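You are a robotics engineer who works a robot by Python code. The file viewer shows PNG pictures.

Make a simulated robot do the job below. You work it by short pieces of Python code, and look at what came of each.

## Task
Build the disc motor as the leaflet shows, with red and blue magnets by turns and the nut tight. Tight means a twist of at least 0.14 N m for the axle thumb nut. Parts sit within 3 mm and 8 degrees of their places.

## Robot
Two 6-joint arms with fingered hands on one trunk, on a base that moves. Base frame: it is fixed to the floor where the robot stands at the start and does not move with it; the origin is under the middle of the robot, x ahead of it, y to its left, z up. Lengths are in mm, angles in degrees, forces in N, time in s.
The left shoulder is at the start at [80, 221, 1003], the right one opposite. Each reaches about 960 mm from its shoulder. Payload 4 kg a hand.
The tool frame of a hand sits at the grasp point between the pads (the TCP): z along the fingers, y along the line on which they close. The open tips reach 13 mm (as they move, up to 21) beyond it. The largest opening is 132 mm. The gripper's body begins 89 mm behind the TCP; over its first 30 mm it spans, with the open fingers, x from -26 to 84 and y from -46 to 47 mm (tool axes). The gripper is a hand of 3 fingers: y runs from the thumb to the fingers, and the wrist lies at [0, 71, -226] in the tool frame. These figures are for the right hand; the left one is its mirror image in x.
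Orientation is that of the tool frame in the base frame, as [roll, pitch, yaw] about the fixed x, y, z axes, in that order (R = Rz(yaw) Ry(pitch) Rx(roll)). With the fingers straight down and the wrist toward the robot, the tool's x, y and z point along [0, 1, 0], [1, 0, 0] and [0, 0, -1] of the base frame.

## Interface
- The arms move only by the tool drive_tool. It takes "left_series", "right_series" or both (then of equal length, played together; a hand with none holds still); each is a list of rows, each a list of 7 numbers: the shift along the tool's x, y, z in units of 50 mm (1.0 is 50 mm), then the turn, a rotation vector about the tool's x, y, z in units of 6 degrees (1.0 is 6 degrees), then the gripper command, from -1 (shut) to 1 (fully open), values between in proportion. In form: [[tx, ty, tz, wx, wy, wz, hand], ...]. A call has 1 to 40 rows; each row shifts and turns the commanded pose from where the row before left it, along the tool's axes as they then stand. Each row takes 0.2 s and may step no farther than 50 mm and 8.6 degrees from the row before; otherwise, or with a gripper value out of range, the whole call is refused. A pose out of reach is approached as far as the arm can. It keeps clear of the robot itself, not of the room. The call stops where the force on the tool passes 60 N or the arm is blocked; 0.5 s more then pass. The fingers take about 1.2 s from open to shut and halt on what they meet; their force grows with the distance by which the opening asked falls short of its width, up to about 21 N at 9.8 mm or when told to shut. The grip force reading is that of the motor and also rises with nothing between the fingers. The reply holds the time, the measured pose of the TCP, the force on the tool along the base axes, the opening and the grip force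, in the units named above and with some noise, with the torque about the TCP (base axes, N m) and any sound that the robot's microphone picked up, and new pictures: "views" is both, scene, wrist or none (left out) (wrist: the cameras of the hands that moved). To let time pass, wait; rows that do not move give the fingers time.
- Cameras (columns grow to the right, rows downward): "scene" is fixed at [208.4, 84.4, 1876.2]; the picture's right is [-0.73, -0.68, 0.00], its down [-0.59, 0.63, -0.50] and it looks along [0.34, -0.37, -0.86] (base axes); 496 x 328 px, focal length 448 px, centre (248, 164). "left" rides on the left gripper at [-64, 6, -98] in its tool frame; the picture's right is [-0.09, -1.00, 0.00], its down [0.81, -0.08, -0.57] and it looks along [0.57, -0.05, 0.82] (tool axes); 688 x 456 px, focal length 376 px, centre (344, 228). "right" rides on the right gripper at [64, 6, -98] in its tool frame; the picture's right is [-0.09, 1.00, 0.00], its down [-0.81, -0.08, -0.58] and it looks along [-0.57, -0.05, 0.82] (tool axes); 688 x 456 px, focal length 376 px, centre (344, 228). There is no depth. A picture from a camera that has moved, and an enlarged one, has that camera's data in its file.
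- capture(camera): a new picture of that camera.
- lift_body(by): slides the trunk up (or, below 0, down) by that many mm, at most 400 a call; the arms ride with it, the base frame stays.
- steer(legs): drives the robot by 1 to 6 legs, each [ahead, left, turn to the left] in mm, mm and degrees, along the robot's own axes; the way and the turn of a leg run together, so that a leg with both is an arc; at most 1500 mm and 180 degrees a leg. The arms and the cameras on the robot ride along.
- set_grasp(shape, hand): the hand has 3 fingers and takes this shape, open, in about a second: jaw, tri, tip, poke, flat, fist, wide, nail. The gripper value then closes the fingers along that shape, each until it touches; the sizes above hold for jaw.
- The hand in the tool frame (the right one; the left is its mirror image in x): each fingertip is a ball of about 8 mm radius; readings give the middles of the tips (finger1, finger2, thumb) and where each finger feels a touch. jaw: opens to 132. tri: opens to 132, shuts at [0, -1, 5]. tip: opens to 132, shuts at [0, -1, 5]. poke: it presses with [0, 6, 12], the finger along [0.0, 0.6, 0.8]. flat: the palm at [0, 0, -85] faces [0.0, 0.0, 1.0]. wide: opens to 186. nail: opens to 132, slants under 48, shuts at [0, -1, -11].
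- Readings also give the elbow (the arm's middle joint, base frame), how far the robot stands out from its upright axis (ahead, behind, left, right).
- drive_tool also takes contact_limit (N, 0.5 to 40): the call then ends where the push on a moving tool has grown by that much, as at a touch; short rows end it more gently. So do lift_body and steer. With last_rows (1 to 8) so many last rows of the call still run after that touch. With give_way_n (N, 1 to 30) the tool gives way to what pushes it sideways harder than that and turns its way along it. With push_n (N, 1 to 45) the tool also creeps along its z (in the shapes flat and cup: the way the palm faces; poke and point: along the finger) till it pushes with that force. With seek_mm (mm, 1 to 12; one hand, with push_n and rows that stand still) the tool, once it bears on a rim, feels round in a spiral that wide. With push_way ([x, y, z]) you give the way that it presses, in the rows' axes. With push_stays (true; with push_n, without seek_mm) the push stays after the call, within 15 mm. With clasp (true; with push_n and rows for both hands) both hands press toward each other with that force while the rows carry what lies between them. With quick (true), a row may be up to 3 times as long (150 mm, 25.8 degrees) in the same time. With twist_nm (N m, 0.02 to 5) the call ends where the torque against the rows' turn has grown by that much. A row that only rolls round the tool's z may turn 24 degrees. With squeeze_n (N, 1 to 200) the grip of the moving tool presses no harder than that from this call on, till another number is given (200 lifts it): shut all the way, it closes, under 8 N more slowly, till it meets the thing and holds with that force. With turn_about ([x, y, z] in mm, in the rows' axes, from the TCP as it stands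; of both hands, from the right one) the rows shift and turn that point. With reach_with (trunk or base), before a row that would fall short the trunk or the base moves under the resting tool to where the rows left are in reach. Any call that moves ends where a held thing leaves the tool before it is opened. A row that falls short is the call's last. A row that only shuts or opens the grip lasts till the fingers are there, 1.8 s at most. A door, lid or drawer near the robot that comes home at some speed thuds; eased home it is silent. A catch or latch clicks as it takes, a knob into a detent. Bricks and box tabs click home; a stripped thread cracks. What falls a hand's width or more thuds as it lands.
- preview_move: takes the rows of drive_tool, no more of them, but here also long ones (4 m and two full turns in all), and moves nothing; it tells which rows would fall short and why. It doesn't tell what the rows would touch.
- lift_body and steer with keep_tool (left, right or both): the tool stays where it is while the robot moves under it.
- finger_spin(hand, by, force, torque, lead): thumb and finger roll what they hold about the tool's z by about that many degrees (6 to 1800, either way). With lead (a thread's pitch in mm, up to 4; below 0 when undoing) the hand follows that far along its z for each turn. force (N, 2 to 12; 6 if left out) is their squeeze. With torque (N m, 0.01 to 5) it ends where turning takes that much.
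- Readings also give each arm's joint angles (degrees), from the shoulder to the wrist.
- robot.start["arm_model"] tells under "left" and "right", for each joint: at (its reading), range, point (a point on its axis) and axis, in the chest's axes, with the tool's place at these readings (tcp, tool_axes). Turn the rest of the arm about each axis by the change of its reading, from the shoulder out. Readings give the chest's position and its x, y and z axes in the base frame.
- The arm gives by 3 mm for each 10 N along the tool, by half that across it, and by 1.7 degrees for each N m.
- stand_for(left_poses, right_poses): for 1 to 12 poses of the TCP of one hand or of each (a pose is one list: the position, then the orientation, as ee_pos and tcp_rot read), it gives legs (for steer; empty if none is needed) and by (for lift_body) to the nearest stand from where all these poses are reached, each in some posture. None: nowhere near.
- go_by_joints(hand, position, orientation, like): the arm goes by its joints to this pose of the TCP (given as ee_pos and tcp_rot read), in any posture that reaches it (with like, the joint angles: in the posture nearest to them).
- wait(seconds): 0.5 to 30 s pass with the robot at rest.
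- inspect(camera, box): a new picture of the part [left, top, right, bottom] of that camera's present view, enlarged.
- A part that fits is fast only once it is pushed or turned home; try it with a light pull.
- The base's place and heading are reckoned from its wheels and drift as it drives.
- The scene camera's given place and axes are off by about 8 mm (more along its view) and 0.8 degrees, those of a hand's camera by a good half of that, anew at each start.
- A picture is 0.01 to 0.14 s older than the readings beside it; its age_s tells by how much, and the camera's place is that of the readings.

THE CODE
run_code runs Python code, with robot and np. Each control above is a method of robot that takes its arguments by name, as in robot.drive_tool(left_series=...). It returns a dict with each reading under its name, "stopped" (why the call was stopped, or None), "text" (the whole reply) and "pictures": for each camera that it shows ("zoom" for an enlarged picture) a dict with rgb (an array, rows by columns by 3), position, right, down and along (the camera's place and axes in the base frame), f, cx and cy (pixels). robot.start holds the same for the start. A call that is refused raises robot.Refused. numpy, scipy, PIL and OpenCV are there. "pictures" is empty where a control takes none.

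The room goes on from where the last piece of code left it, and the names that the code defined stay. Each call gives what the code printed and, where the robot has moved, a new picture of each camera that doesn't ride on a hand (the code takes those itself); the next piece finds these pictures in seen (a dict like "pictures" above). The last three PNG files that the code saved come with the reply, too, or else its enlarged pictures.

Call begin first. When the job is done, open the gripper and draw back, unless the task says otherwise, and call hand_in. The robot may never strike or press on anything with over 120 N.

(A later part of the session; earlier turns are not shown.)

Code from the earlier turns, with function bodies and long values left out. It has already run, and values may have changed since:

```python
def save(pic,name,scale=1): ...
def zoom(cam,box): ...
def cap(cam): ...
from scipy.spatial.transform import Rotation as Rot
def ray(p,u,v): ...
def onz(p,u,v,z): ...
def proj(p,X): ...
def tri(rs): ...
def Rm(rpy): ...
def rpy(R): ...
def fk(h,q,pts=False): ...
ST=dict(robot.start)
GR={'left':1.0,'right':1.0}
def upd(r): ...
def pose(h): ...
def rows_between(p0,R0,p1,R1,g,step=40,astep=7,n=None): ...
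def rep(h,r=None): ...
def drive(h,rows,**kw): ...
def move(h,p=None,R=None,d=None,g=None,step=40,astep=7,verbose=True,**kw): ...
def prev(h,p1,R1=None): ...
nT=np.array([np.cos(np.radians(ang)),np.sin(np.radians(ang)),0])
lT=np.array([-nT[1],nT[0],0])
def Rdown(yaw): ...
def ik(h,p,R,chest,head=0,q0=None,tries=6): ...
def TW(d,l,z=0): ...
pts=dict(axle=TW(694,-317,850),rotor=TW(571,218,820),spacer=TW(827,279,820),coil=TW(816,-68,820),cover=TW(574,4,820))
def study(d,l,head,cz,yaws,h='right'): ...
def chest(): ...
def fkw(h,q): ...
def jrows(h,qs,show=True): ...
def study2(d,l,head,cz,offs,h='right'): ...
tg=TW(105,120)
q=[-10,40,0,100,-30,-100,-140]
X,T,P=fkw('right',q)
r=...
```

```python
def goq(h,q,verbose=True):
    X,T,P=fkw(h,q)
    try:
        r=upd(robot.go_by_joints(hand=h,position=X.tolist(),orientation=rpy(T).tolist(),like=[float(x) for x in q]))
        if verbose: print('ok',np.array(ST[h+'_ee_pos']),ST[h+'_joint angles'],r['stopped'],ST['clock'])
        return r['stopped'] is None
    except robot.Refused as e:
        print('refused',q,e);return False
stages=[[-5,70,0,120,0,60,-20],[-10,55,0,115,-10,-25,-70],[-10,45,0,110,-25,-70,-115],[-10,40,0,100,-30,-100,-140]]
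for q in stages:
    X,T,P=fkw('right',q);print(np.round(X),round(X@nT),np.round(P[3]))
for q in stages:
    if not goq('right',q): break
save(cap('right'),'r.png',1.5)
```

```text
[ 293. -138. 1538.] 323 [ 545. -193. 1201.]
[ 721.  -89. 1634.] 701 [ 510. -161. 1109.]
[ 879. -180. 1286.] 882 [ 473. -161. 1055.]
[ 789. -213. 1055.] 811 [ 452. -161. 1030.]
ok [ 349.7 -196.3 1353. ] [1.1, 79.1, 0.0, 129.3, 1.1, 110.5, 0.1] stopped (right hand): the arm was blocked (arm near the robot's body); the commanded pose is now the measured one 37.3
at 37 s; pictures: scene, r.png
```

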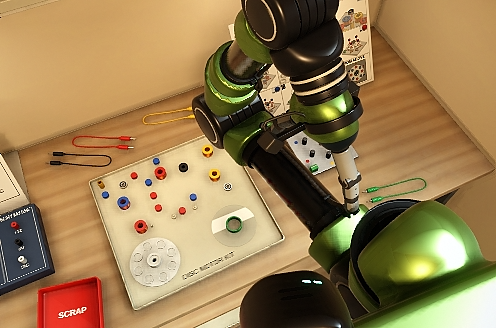

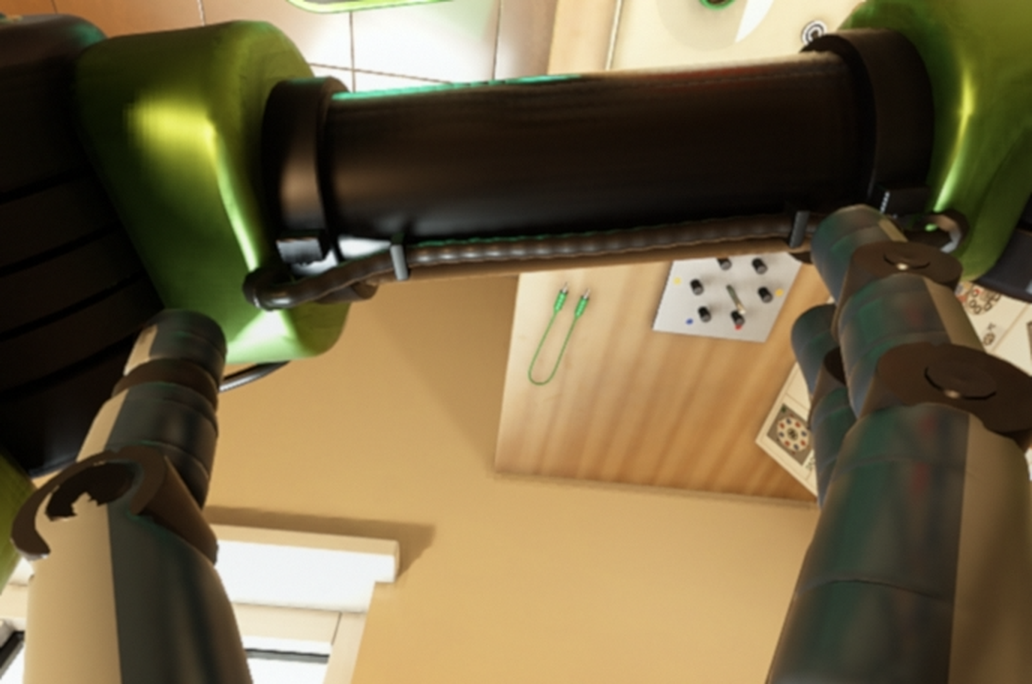

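```python
rep('right')
stages=[[0,72,0,100,0,105,0],[-5,62,0,100,0,60,-20],[-10,55,0,115,-10,-25,-70],[-10,42,0,112,-25,-72,-115],[-10,40,0,100,-30,-100,-140]]
rows=jrows('right',stages[:1]);print(robot.preview_move(right_series=rows)['text'])
r=drive('right',rows);rep('right',r);print(ST['right_joint angles'])
if not r['stopped']:
  for q in stages[1:]:
    if not goq('right',q): break
save(cap('right'),'r.png',1.5)
```

```text
right pos [ 349.7 -196.3 1353. ] rot [-178.6    0.6   79.6] F [-0.1 -0.1  0.5] M [ 0.    0.05 -0.01] w 131.9 gf 0.2 stop stopped (right hand): the arm was blocked (arm near the robot's body); the commanded pose is now the measured one t 37.3
[ 369. -198. 1389.] tips depth [492. 335.] z [1354. 1405.] elbow [ 548. -230. 1241.] wrist [ 503. -221. 1582.]
[ 403. -201. 1419.] tips depth [511. 376.] z [1363. 1458.] elbow [ 545. -227. 1223.] wrist [ 587. -234. 1564.]
[ 425. -203. 1430.] tips depth [524. 403.] z [1366. 1480.] elbow [ 544. -225. 1214.] wrist [ 627. -240. 1547.]
every row is in reach
right fingertips at the last pose, as now bent (base frame): [[479.0, -201.0, 1375.0], [474.0, -225.0, 1375.0], [370.0, -194.0, 1478.0]]
right pos [ 426.1 -204.5 1430.1] rot [-137.1   -0.2   79.6] F [-0.4  0.5 -0.1] M [0.04 0.02 0.  ] w 131.9 gf 0.0 stop None t 40.6
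[0.2, 72.2, 0.0, 100.3, 0.0, 104.8, -0.2]
refused [-5, 62, 0, 100, 0, 60, -20] it found no way there; nothing moved
at 41 s; pictures: scene, r.png
```

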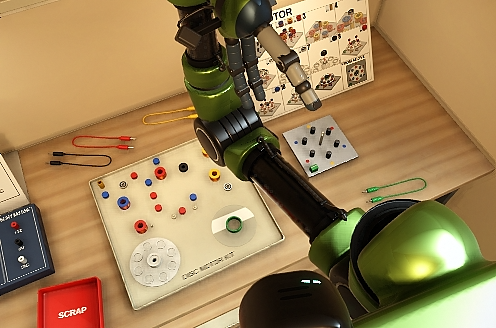

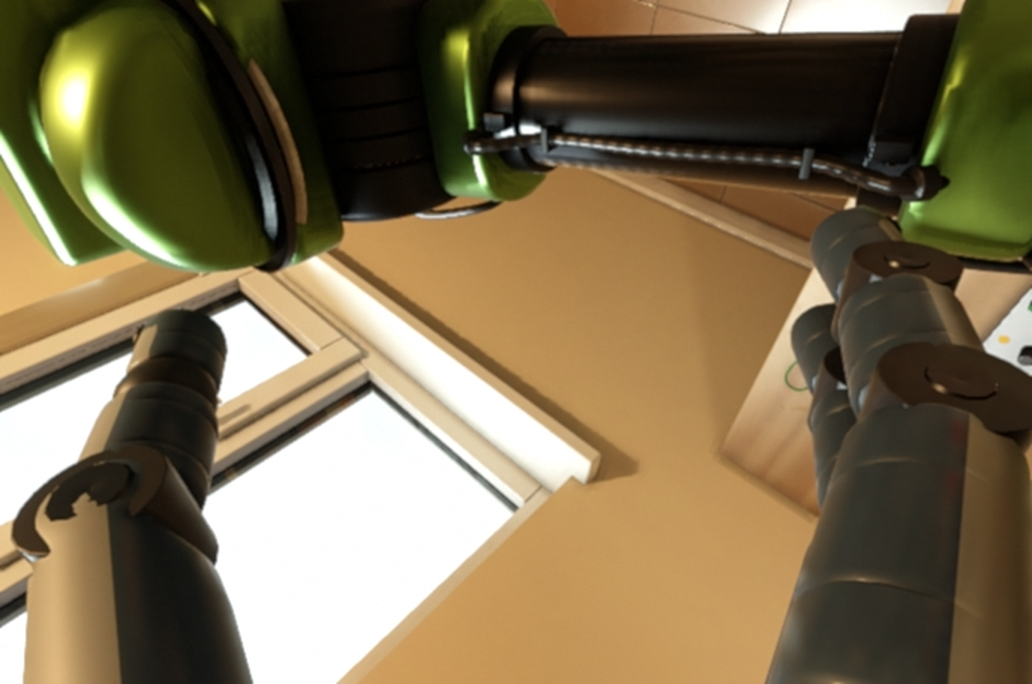

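```python
rows=jrows('right',[[-5,58,0,110,0,30,0],[-5,55,0,115,0,-30,0]]);print(len(rows));print(robot.preview_move(right_series=rows[:40])['text'])
```

```text
[ 404. -197. 1463.] tips depth [487. 394.] z [1388. 1527.] elbow [ 542. -221. 1200.] wrist [ 627. -235. 1533.]
[ 395. -192. 1499.] tips depth [460. 399.] z [1417. 1573.] elbow [ 539. -215. 1186.] wrist [ 628. -229. 1518.]
[ 397. -189. 1536.] tips depth [442. 416.] z [1451. 1617.] elbow [ 535. -209. 1172.] wrist [ 629. -222. 1502.]
[ 409. -188. 1571.] tips depth [435. 445.] z [1488. 1656.] elbow [ 531. -203. 1157.] wrist [ 629. -215. 1487.]
[ 432. -187. 1603.] tips depth [439. 484.] z [1525. 1686.] elbow [ 526. -197. 1144.] wrist [ 628. -209. 1472.]
[ 464. -186. 1628.] tips depth [452. 530.] z [1559. 1706.] elbow [ 520. -192. 1130.] wrist [ 627. -202. 1457.]
[ 473. -186. 1633.] tips depth [457. 542.] z [1567. 1709.] elbow [ 518. -191. 1127.] wrist [ 626. -200. 1453.]
[ 508. -189. 1657.] tips depth [479. 590.] z [1603. 1725.] elbow [ 517. -190. 1123.] wrist [ 622. -200. 1451.]
[ 547. -193. 1673.] tips depth [508. 640.] z [1634. 1730.] elbow [ 515. -190. 1120.] wrist [ 618. -200. 1448.]
[ 590. -197. 1680.] tips depth [543. 691.] z [1656. 1723.] elbow [ 513. -190. 1116.] wrist [ 614. -199. 1445.]
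[ 633. -201. 1678.] tips depth [582. 739.] z [1670. 1704.] elbow [ 511. -190. 1113.] wrist [ 610. -199. 1442.]
[ 676. -205. 1665.] tips depth [623. 784.] z [1675. 1675.] elbow [ 509. -190. 1109.] wrist [ 606. -198. 1439.]
45
every row is in reach
right fingertips at the last pose, as now bent (base frame): [[555.0, -181.0, 1663.0], [553.0, -205.0, 1663.0], [698.0, -206.0, 1699.0]]
at 41 s; pictures: scene
```

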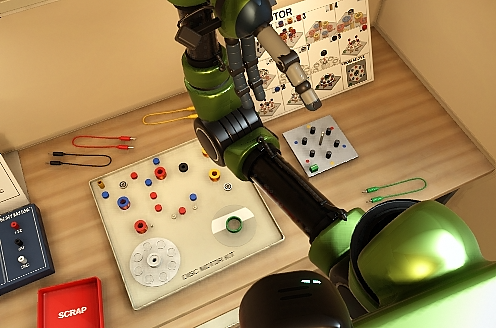

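```python
r=drive('right',rows[:30]);rep('right',r);print(ST['right_joint angles'])
save(cap('right'),'r0.png')
if not r['stopped']:
    r=drive('right',rows[30:]);rep('right',r);print(ST['right_joint angles'])
save(cap('right'),'r.png')
```

```text
right pos [ 521.1 -190.1 1658.9] rot [-43.3   0.   85. ] F [0.2 0.2 0.1] M [0.01 0.   0.  ] w 131.9 gf 0.1 stop None t 47.1
[-5.1, 57.2, 0.0, 111.1, 0.4, 15.2, -0.1]
right pos [ 679.9 -203.8 1662.7] rot [ 0.5  0.1 85.1] F [-0.3  0.8  0.6] M [0.01 0.   0.02] w 131.9 gf 0.0 stop None t 51.2
[-5.0, 54.9, 0.0, 115.3, 0.6, -30.5, -0.3]
at 51 s; pictures: scene, r0.png, r.png
```

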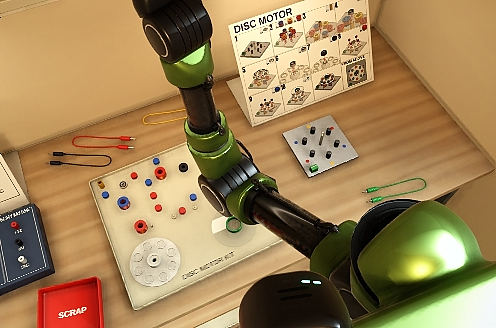

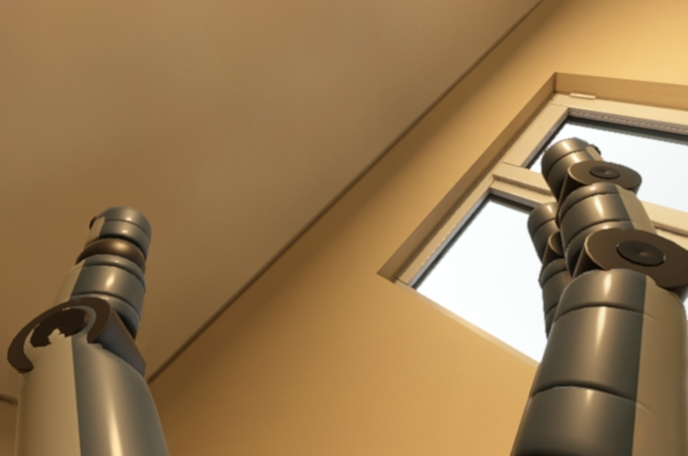

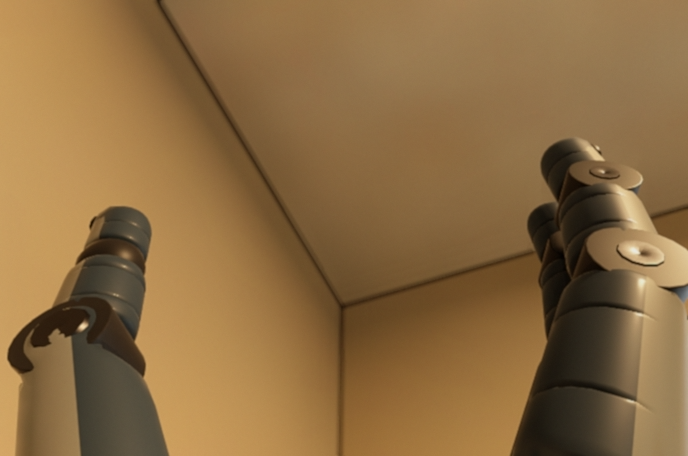

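```python
rows=jrows('right',[[-10,40,0,118,-20,-75,-110],[-10,33,0,108,-30,-100,-140]],show=True);print(len(rows))
for i in range(0,len(rows),40):
    r=drive('right',rows[i:i+40]);rep('right',r);print(ST['right_joint angles'])
    if r['stopped']: break
save(cap('right'),'r.png',1.5)
```

```text
[ 705. -185. 1643.] tips depth [641. 807.] z [1661. 1644.] elbow [ 504. -186. 1100.] wrist [ 607. -194. 1428.]
[ 736. -168. 1614.] tips depth [664. 830.] z [1637. 1610.] elbow [ 499. -183. 1090.] wrist [ 609. -191. 1416.]
[ 766. -154. 1580.] tips depth [691. 851.] z [1604. 1573.] elbow [ 493. -179. 1082.] wrist [ 611. -187. 1405.]
[ 794. -144. 1539.] tips depth [719. 870.] z [1561. 1532.] elbow [ 487. -176. 1073.] wrist [ 612. -183. 1393.]
[ 818. -138. 1493.] tips depth [745. 885.] z [1509. 1489.] elbow [ 481. -173. 1064.] wrist [ 614. -179. 1382.]
[ 836. -137. 1443.] tips depth [767. 898.] z [1450. 1443.] elbow [ 475. -170. 1056.] wrist [ 615. -175. 1370.]
[ 847. -139. 1390.] tips depth [783. 905.] z [1386. 1396.] elbow [ 468. -167. 1048.] wrist [ 615. -170. 1359.]
[ 851. -145. 1336.] tips depth [791. 909.] z [1321. 1349.] elbow [ 461. -164. 1040.] wrist [ 615. -166. 1348.]
[ 845. -155. 1283.] tips depth [790. 907.] z [1257. 1302.] elbow [ 454. -161. 1032.] wrist [ 615. -162. 1336.]
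[ 843. -157. 1270.] tips depth [788. 906.] z [1242. 1290.] elbow [ 452. -161. 1030.] wrist [ 615. -161. 1333.]
[ 828. -182. 1161.] tips depth [778. 904.] z [1132. 1176.] elbow [ 439. -161. 1017.] wrist [ 637. -161. 1299.]
[ 784. -204. 1068.] tips depth [738. 876.] z [1043. 1074.] elbow [ 425. -160. 1005.] wrist [ 655. -162. 1261.]
[ 755. -213. 1030.] tips depth [710. 853.] z [1010. 1030.] elbow [ 418. -160.  999.] wrist [ 663. -162. 1241.]
47
right pos [ 819.6 -125.5 1431.8] rot [-44.   72.5 -21. ] F [-11.4   7.9  10.3] M [-0.94 -0.59 -0.7 ] w 130.9 gf 0.1 stop stopped in row 30 (right hand): the force on the tool passed its limit at 62 N (the readings are from after the stop); the commanded pose is now the measured one t 58.5
[-10.8, 43.5, 0.0, 120.8, -19.6, -57.6, -85.7]
at 58 s; hardest force stop 62 N; pictures: scene, r.png
```

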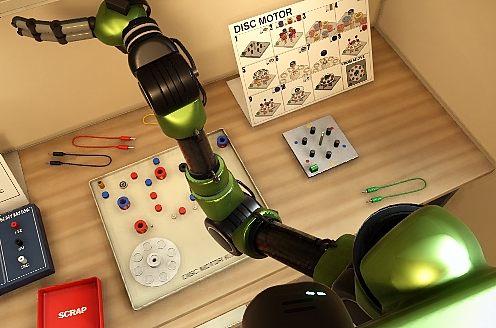

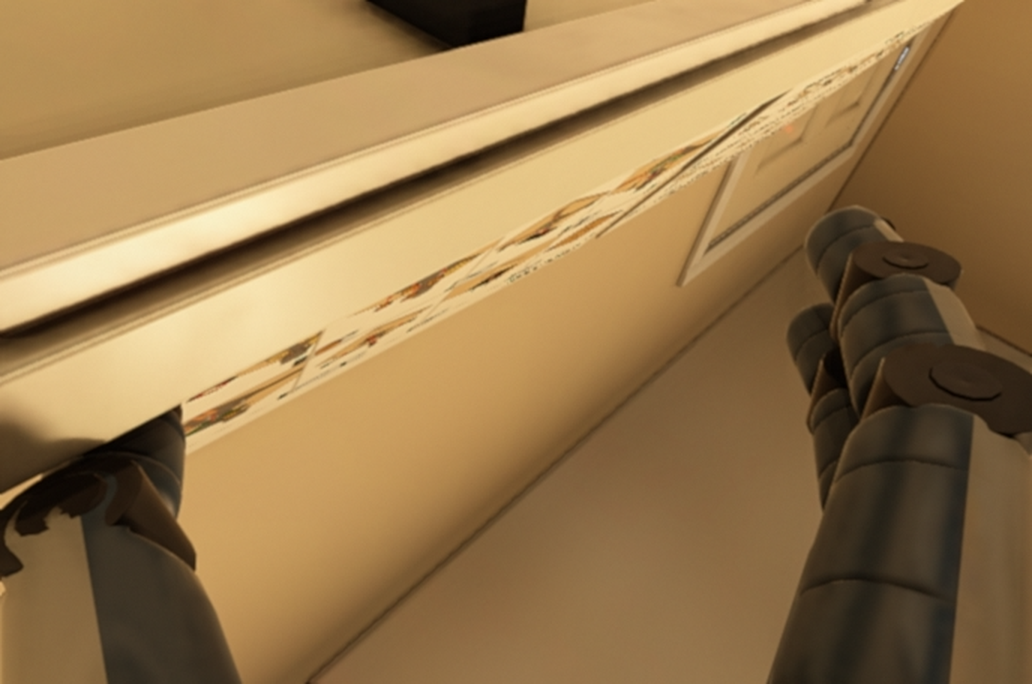

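```python
Phit=cap('right')
r=move('right',d=-50*nT+np.array([0,0,15]),step=15)
Pa=cap('right');save(Pa,'r0.png')
r=move('right',d=-110*nT,step=25)
print(ST['right_joint angles'])
Pb=cap('right');save(Pb,'r.png',1.5)
```

```text
right pos [ 779.9 -109.8 1441. ] rot [-39.6  74.6 -15.8] F [ 0.1 -0.6  0.1] M [0.   0.02 0.  ] w 131.9 gf 0.0 stop None t 60.5
right pos [ 678.8  -67.6 1440.4] rot [-39.6  74.6 -15.8] F [ 0.3 -1.2 -0.8] M [-0.04 -0.01 -0.03] w 131.9 gf 0.0 stop None t 62.0
[-23.2, 42.1, 0.0, 145.1, -28.3, -81.0, -93.3]
at 62 s; pictures: scene, r0.png, r.png
```

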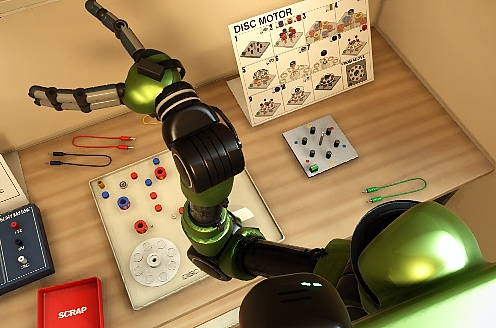

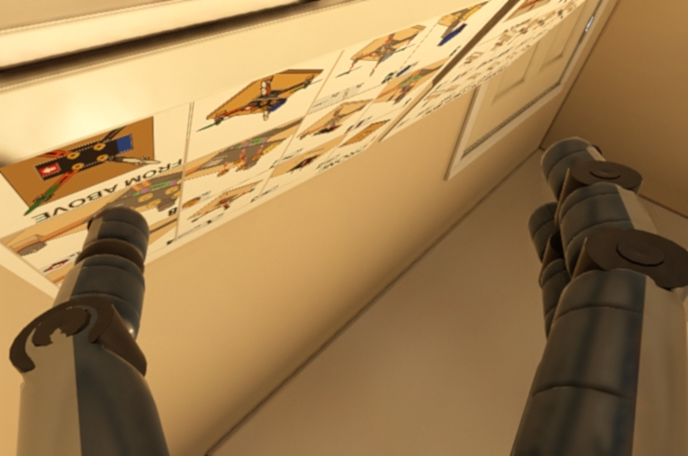

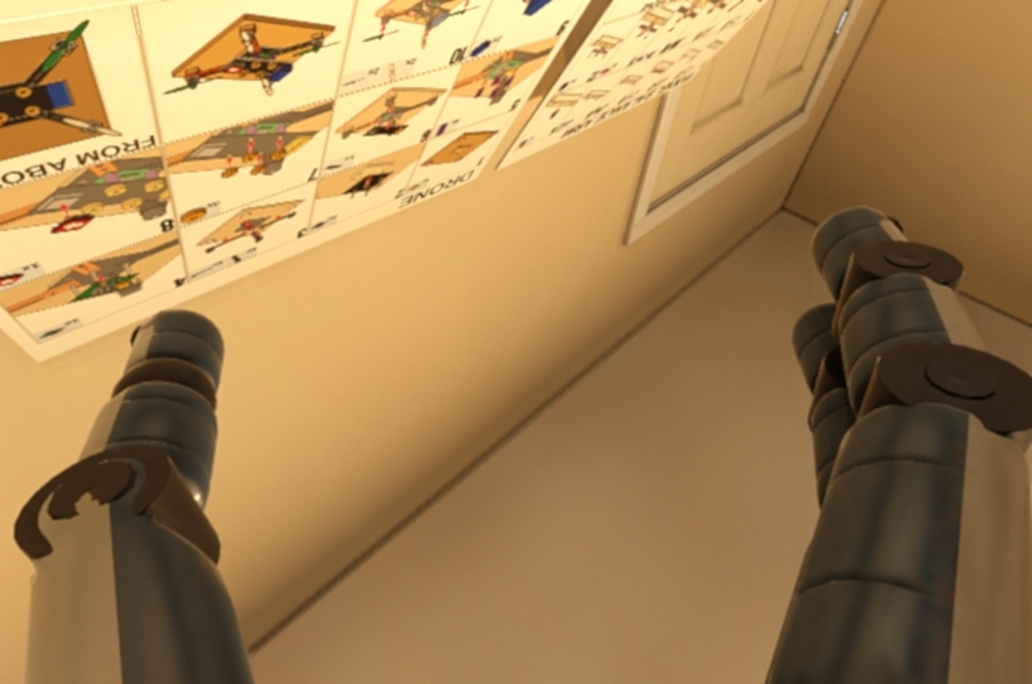

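```python
for a,b in[((56,296),(40/1.5,361/1.5)),((192,102),(135/1.5,8/1.5)),((378,141),(497/1.5,168/1.5))]:
    X,e=tri([ray(Pa,*a),ray(Pb,*b)]);print(X,X@nT,X@lT,e)
rows=jrows('right',[[-18,22,0,135,-30,-100,-120],[-10,15,0,118,-30,-100,-140]],show=True);print(len(rows))
print(robot.preview_move(right_series=rows[:40])['text'])
```

```text
[1033.03 -317.23 1735.52] 1076.4743322626202 94.79639603801944 [2.156836732770468, 2.1568367327706057]
[ 850.01 -138.08 1432.01] 839.4977196393647 191.9117875382903 [5.076178403257437, 5.07617840325721]
[1142.87  134.78 1696.19] 1008.1604069896533 554.9227619423045 [2.027137653460299, 2.0271376534600356]
[ 718.  -88. 1289.] tips depth [646. 764.] z [1271. 1302.] elbow [ 413. -115. 1000.] wrist [ 486. -101. 1336.]
[ 705. -117. 1135.] tips depth [639. 766.] z [1115. 1141.] elbow [ 367. -131.  967.] wrist [ 515. -109. 1276.]
[ 693. -125. 1098.] tips depth [630. 759.] z [1079. 1102.] elbow [ 354. -135.  959.] wrist [ 521. -112. 1260.]
[ 680. -175.  996.] tips depth [629. 767.] z [977. 996.] elbow [ 332. -150.  948.] wrist [ 566. -137. 1200.]
[ 651. -212.  924.] tips depth [612. 756.] z [911. 917.] elbow [ 314. -159.  941.] wrist [ 590. -160. 1146.]
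16
every row is in reach
right fingertips at the last pose, as now bent (base frame): [[602.0, -160.0, 913.0], [621.0, -145.0, 915.0], [702.0, -272.0, 920.0]]
at 62 s; pictures: scene
```

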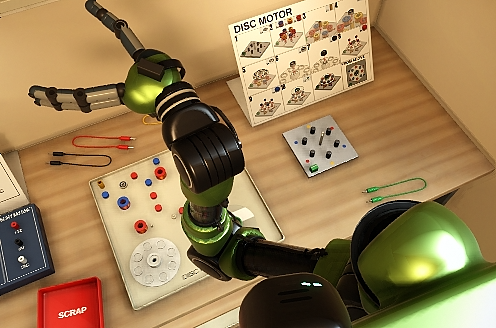

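```python
rows=jrows('right',[[-18,22,0,135,-30,-100,-120],[-13,19,0,124,-30,-100,-132]],show=False)
half=[[x/2 for x in r_[:6]]+[r_[6]] for r_ in rows for _ in (0,1)]
r=drive('right',half);rep('right',r);print(ST['right_joint angles'])
Pc=cap('right');save(Pc,'r.png',1.5)
```

```text
right pos [ 677.6 -183.6  996.5] rot [-173.5   18.6 -144.6] F [0.5 0.4 0.1] M [-0.03 -0.02  0.01] w 131.9 gf 0.0 stop None t 67.8
[-12.4, 18.0, 0.0, 126.1, -29.7, -100.8, -132.6]
at 68 s; pictures: scene, r.png
```

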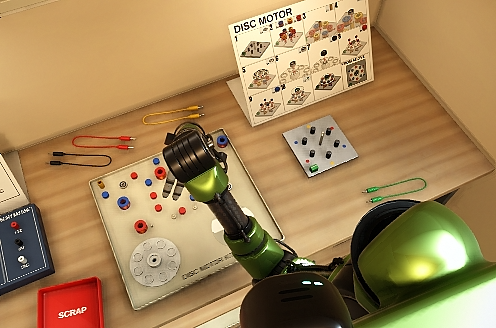

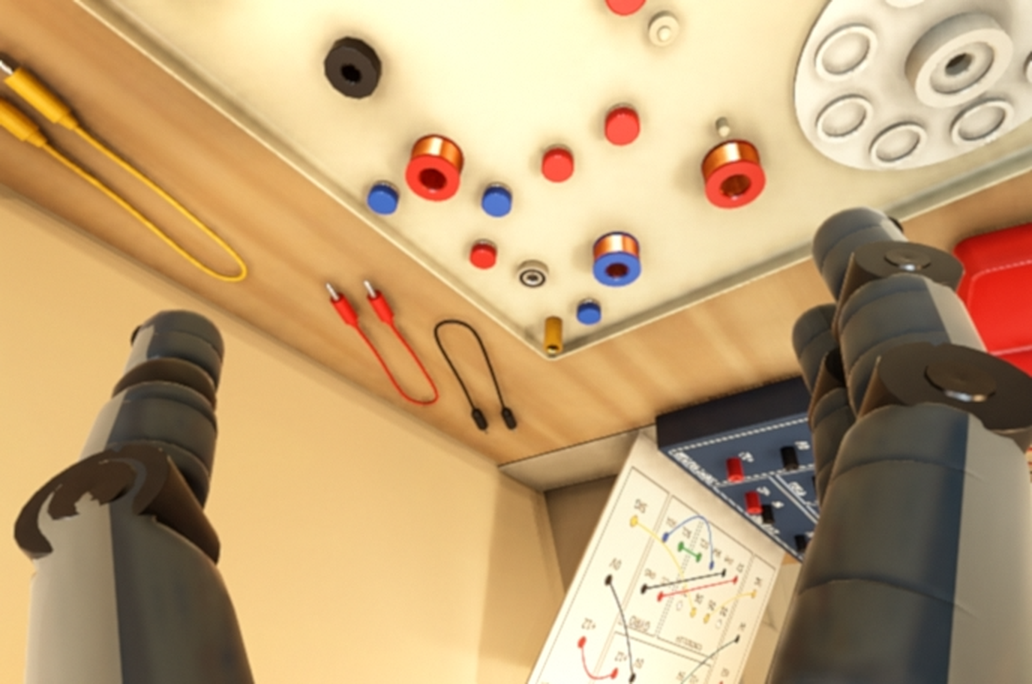

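```python
def shoulder(h='right'):
    c,C=chest();return c+C@np.array([77,-221 if h=='right' else 221,0])
def ayaw(X,off=225):
    s=shoulder();return np.degrees(np.arctan2(X[1]-s[1],X[0]-s[0]))+off
def chk(p,R,h='right'):
    c,C=chest();head=np.degrees(np.arctan2(C[1,0],C[0,0]))
    so=ik(h,p,R,c,head,q0=ST[h+'_joint angles'])
    if not so: return None
    q=so[0];P=fkw(h,q)[2]
    return np.round(q[[0,1,3,4,5,6]]).tolist(),'elbow z',round(P[3][2]),'depth',round(P[3]@nT)
R1=Rdown(172)@Rot.from_euler('y',-35,degrees=True).as_matrix()
p1=TW(660,-300,1040)
print(R1[:,2],chk(p1,R1))
print(chk(TW(660,-300,950),Rdown(175)))
print(prev('right',p1,R1))
```

```text
[ 0.57 -0.08 -0.82] ([44.0, 17.0, 134.0, -7.0, -100.0, -128.0], 'elbow z', 944, 'depth', 348)
([32.0, 22.0, 114.0, -32.0, -106.0, -145.0], 'elbow z', 958, 'depth', 389)
every row is in reach
right fingertips at the last pose, as now bent (base frame): [[504.0, -452.0, 1029.0], [523.0, -455.0, 1043.0], [492.0, -602.0, 1037.0]]
at 68 s; pictures: scene
```

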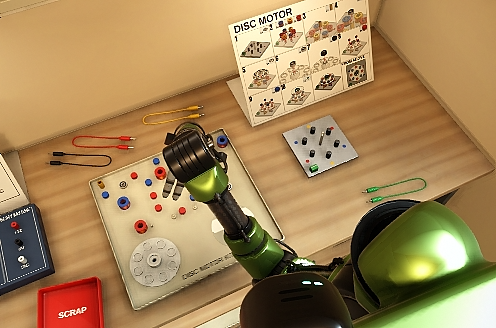

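```python
R1=Rdown(165)@Rot.from_euler('y',-25,degrees=True).as_matrix()
p1=TW(680,-310,1010);print(chk(p1,R1))
r=move('right',p1,R1,step=25,astep=4)
Pl=cap('right');save(Pl['rgb'][::-1,::-1].copy(),'r.png',1.5)
```

```text
([38.0, 20.0, 125.0, -22.0, -103.0, -127.0], 'elbow z', 954, 'depth', 375)
right pos [ 515.1 -543.2 1010.4] rot [-179.9   24.9  165.5] F [0.6 0.2 0.1] M [ 0.   -0.01  0.02] w 131.9 gf 0.1 stop None t 72.3
at 72 s; pictures: scene, r.png
```

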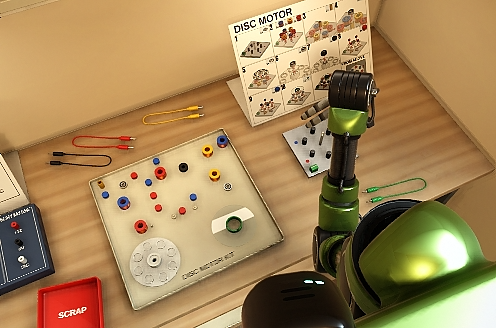

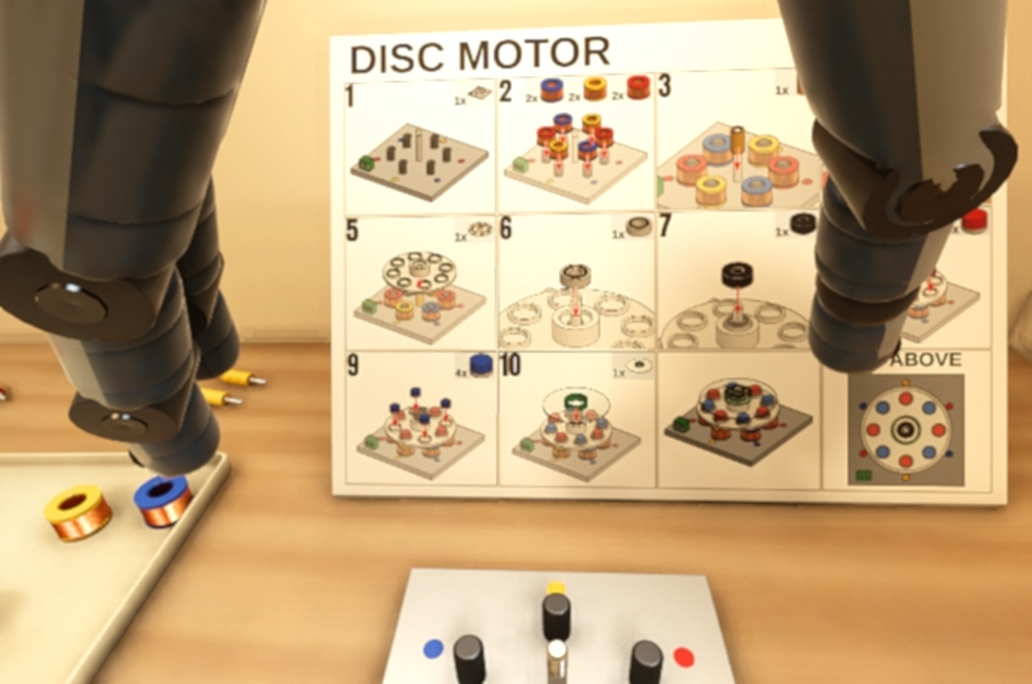

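```python
def zflip(box):  # box in flipped 1.5x picture
    l,t,r_,b=[x/1.5 for x in box]
    return zoom('right',[688-r_,456-b,688-l,456-t])['rgb'][::-1,::-1]
A=[zflip(b) for b in ([475,70,690,212],[640,70,855,212],[320,212,535,354],[490,212,705,354])]
B=[zflip(b) for b in ([470,350,685,492],[635,350,850,492],[800,350,1015,492],[320,350,535,492])]
def grid(A,n=2):
    h=min(a.shape[0] for a in A);w=min(a.shape[1] for a in A)
    A=[a[:h,:w] for a in A]
    while len(A)%n: A.append(np.zeros_like(A[0]))
    return np.vstack([np.hstack(A[i:i+n]) for i in range(0,len(A),n)])
save(grid(A),'a.png');save(grid(B),'b.png')
```

```text
at 72 s; pictures: a.png, b.png
```

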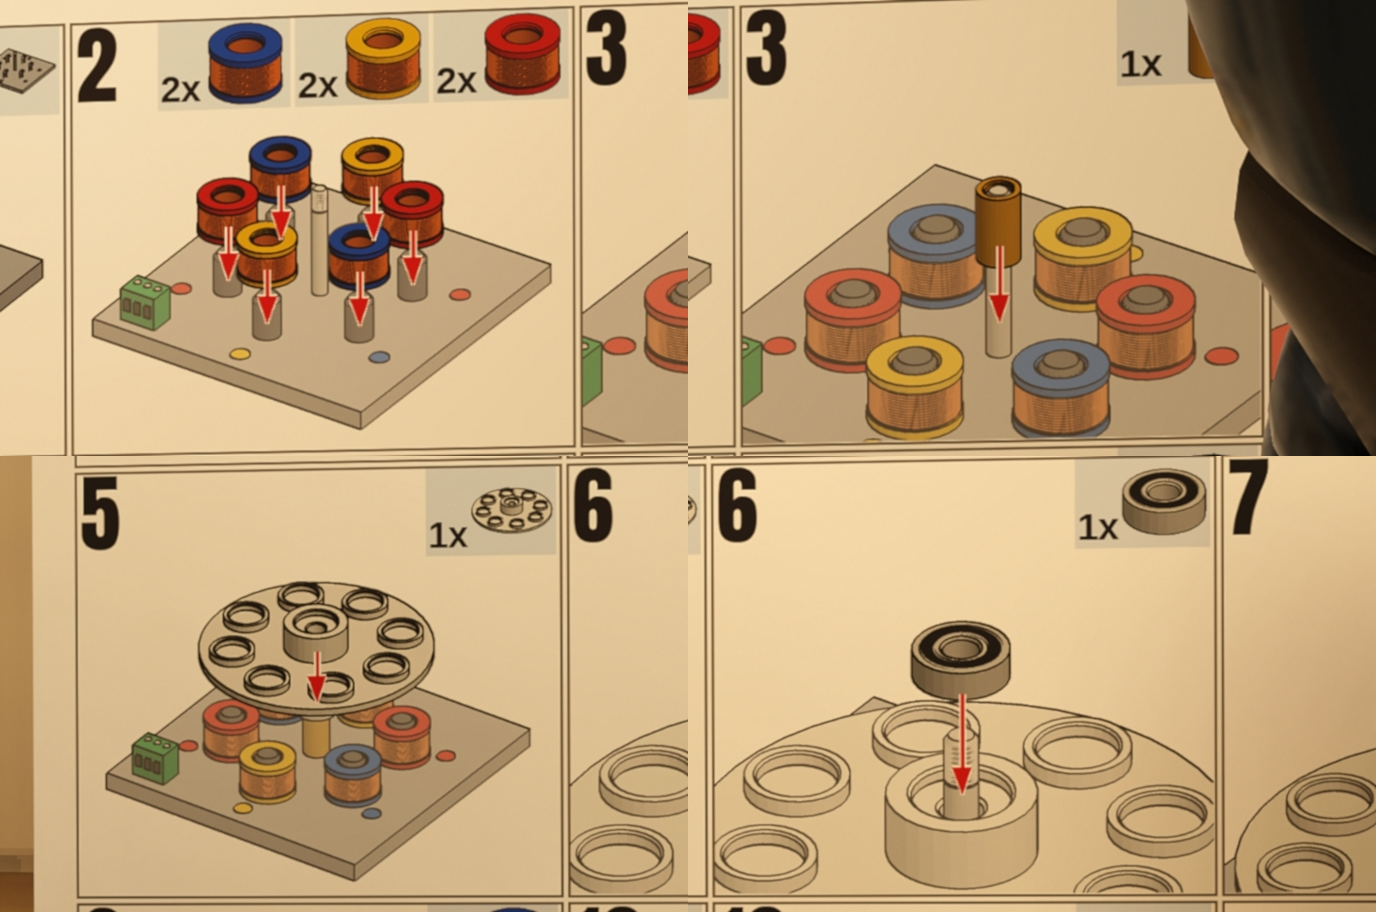

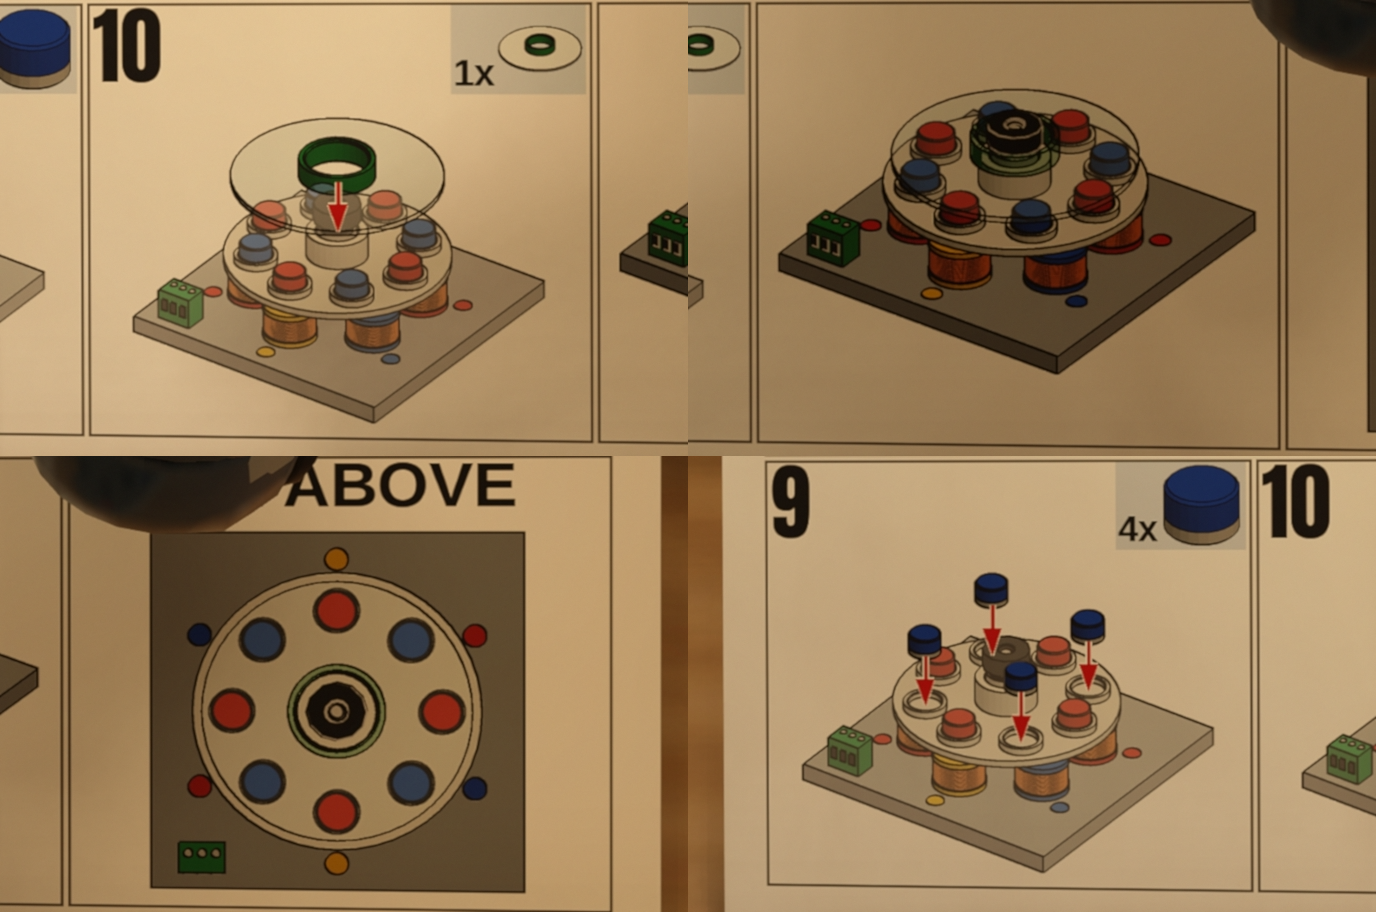

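```python
def meanpose(h='right',n=4):
    P=[];Q=[]
    for i in range(n):
        r=upd(robot.wait(seconds=0.5));p,R=pose(h);P.append(p);Q.append(R)
    return np.mean(P,0),Rot.from_matrix(np.array(Q)).mean().as_matrix(),np.array(P),np.array([rpy(R) for R in Q])
r=move('right',TW(680,-310,940),Rdown(180),step=25,astep=4)
p,R,P,Q=meanpose(n=8);print(P,Q)
for i in range(4):
    rr=robot.capture(camera='right');c=rr['pictures']['right'];print(c['position'],np.array(c['along'])*1000,np.array(c['right'])*1000)
print(rr['text'])
print('cam in tool',R.T@(c['position']-p),R.T@c['right'],R.T@c['down'],R.T@c['along'],c['f'],c['cx'],c['cy'])
save(c,'r.png',1.5)
```

```text
right pos [ 513.7 -543.3  940.3] rot [-179.9    0.2  179.9] F [-0.5  0.1 -0.3] M [ 0.02 -0.01  0.01] w 131.9 gf 0.1 stop None t 74.4
[[ 513.8 -543.1  940.2]
 [ 513.8 -543.1  940.2]
 [ 513.8 -543.2  940.3]
 [ 513.8 -543.2  940.3]
 [ 513.8 -543.2  940.3]
 [ 513.8 -543.2  940.3]
 [ 513.8 -543.2  940.2]
 [ 513.8 -543.2  940.2]] [[-179.9    0.2  179.9]
 [-179.9    0.2  179.9]
 [-179.9    0.2  179.9]
 [-179.9    0.2  179.9]
 [-179.9    0.2  179.9]
 [-179.9    0.2  179.9]
 [-179.9    0.2  179.9]
 [-179.9    0.2  179.9]]
[ 449.7 -536.6 1037.1] [ 574.8  -54.9 -816.4] [ 95.  995.4  -0.1]
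[ 449.7 -536.6 1037.1] [ 574.8  -54.9 -816.4] [ 95.  995.4  -0.1]
[ 449.7 -536.6 1037.1] [ 574.8  -54.9 -816.4] [ 95.  995.4  -0.1]
[ 449.7 -536.6 1037.1] [ 574.8  -54.9 -816.4] [ 95.  995.4  -0.1]
taken
cam in tool [ 63.77   6.29 -97.08] [-0.09  1.   -0.  ] [-0.81 -0.08 -0.57] [-0.57 -0.05  0.82] 376.4 344.0 228.0
at 78 s; pictures: scene, r.png
```

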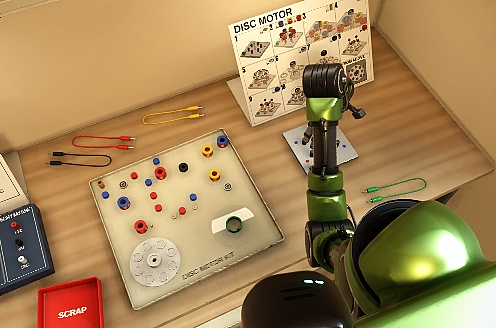

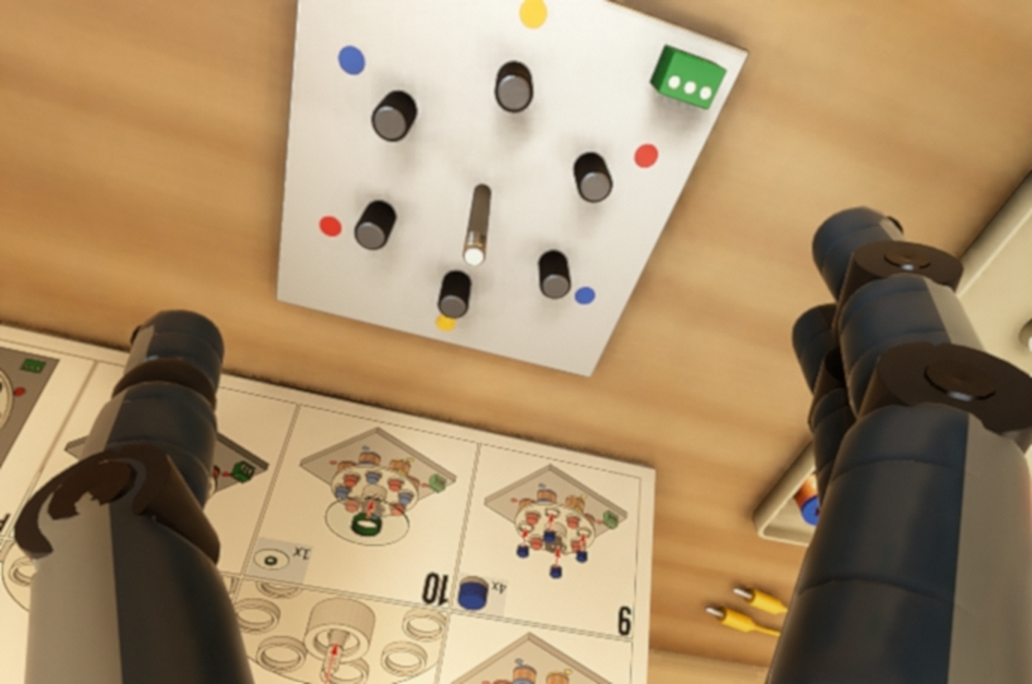

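```python
def grip(g,h='right',**kw):
    return drive(h,[[0,0,0,0,0,0,float(g)]],**kw)
SH={}
ims=[]
for shape in('tri','tip','nail'):
    upd(robot.set_grasp(shape=shape,hand='right'));GR['right']=1.0
    for g in(0,-0.4,-0.55,-0.7,-0.85,-1):
        r=grip(g)
        print(shape,g,ST['right_grip_width'],ST['right_finger_force'],ST['right_fingertips'],ST['right_ee_pos'])
        if g in(-0.55,-0.85): ims.append(cap('right')['rgb'])
save(grid(ims),'a.png')
print(r['text'])
```

```text
tri 0 65.3 0.0 [[12.2, 40.9, 5.2], [-11.7, 41.1, 5.1], [-1.1, -42.1, 3.0]] [513.8, -543.1, 940.2]
tri -0.4 40.2 0.1 [[11.4, 27.9, 5.5], [-12.2, 27.2, 5.8], [0.5, -28.9, 3.5]] [513.8, -543.2, 940.2]
tri -0.55 28.7 0.0 [[11.5, 22.2, 4.7], [-12.1, 21.8, 5.1], [0.2, -22.6, 4.3]] [513.8, -543.2, 940.3]
tri -0.7 18.8 0.1 [[11.8, 18.3, 4.5], [-11.5, 19.0, 5.2], [-0.2, -18.0, 4.0]] [513.8, -543.2, 940.3]
tri -0.85 11.3 0.0 [[11.7, 14.1, 5.0], [-12.6, 13.3, 4.6], [0.5, -13.8, 4.7]] [513.8, -543.2, 940.2]
tri -1 0.0 21.0 [[12.3, 2.5, 3.0], [-12.0, 1.6, 3.3], [-0.3, -1.8, 0.5]] [513.8, -543.2, 940.3]
tip 0 66.1 0.0 [[11.6, 40.9, 4.9], [-12.7, 41.0, 4.5], [-0.8, -42.3, 4.0]] [513.8, -543.1, 940.2]
tip -0.4 39.0 0.1 [[11.6, 27.3, 5.5], [-12.2, 28.5, 5.9], [0.1, -28.4, 4.5]] [513.8, -543.2, 940.2]
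tip -0.55 29.9 0.0 [[12.8, 22.2, 5.0], [-12.2, 21.3, 5.3], [0.0, -22.4, 2.6]] [513.8, -543.2, 940.3]
tip -0.7 20.0 0.1 [[12.7, 16.9, 5.2], [-11.6, 17.1, 5.0], [-0.3, -19.0, 4.8]] [513.8, -543.2, 940.3]
tip -0.85 9.0 0.0 [[12.2, 11.2, 4.2], [-12.5, 10.9, 5.1], [0.4, -11.5, 3.2]] [513.8, -543.2, 940.3]
tip -1 0.0 20.8 [[12.2, 1.8, 4.2], [-12.3, 1.4, 3.3], [0.7, -1.8, 1.1]] [513.8, -543.2, 940.3]
nail 0 67.5 0.2 [[12.5, 39.5, 3.3], [-12.0, 39.5, 3.4], [0.0, -40.0, 1.0]] [513.8, -543.1, 940.3]
nail -0.4 39.9 0.1 [[12.0, 29.5, -9.9], [-12.3, 29.0, -10.4], [-0.4, -30.1, -11.4]] [513.8, -543.2, 940.3]
nail -0.55 28.5 0.0 [[11.8, 20.7, -12.5], [-11.9, 21.0, -11.5], [-0.4, -20.8, -13.0]] [513.8, -543.2, 940.3]
nail -0.7 20.3 0.1 [[11.2, 17.0, -10.8], [-12.8, 16.3, -11.2], [0.2, -17.7, -12.5]] [513.8, -543.2, 940.2]
nail -0.85 9.6 0.0 [[11.6, 11.2, -12.3], [-12.2, 11.3, -12.1], [-0.3, -11.4, -13.9]] [513.8, -543.2, 940.2]
nail -1 0.0 21.0 [[12.3, 3.6, -13.2], [-12.0, 3.5, -13.1], [0.3, -2.1, -14.3]] [513.8, -543.1, 940.3]
clock: 102.5
left_ee_pos: [684.8, 703.6, 1104.1]
left_tcp_rot: [104.0, -32.0, 119.3]
left_ft_force: [0.3, 0.2, 0.1]
left_mean force: [-0.12, 0.06, 0.19]
left_moment: [0.0, 0.0, 0.01]
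left_grip_width: 132.0
left_finger_force: 0.1
left_shape: jaw
left_fingertips: [[-11.5, 73.6, 5.1], [11.7, 74.1, 4.7], [1.0, -75.1, 4.4]]
left_joint angles: [55.1, 19.7, 0.0, 125.2, -14.8, -99.8, -34.9]
left_elbow: [373.3, 390.0, 953.7]
right_ee_pos: [513.8, -543.1, 940.3]
right_tcp_rot: [-179.9, 0.2, 179.9]
right_ft_force: [-0.3, -0.3, 0.3]
right_mean force: [0.13, 0.05, -0.16]
right_moment: [0.0, -0.01, 0.0]
right_grip_width: 0.0
right_finger_force: 21.0
right_shape: nail
right_fingertips: [[12.3, 3.6, -13.2], [-12.0, 3.5, -13.1], [0.3, -2.1, -14.3]]
right_joint angles: [33.1, 22.4, 0.0, 110.7, -28.4, -101.4, -146.9]
right_elbow: [311.9, -280.6, 961.7]
right joints allow a turn about the tool's z of: [30.0, -30.0]
trunk travel left (down, up): [-545.0, 295.0]
robot x, y, heading: [143.8, 71.6, -10.2]
stands out: [527.0, 290.0, 753.0, 603.0]
chest position: [144.8, 72.3, 1293.5]
chest axes: [[0.9838, -0.1791, -0.002], [0.1791, 0.9838, -0.0002], [0.002, -0.0002, 1.0]]
stops so far: 2, the hardest at 62 N
at 103 s; pictures: scene, a.png
```

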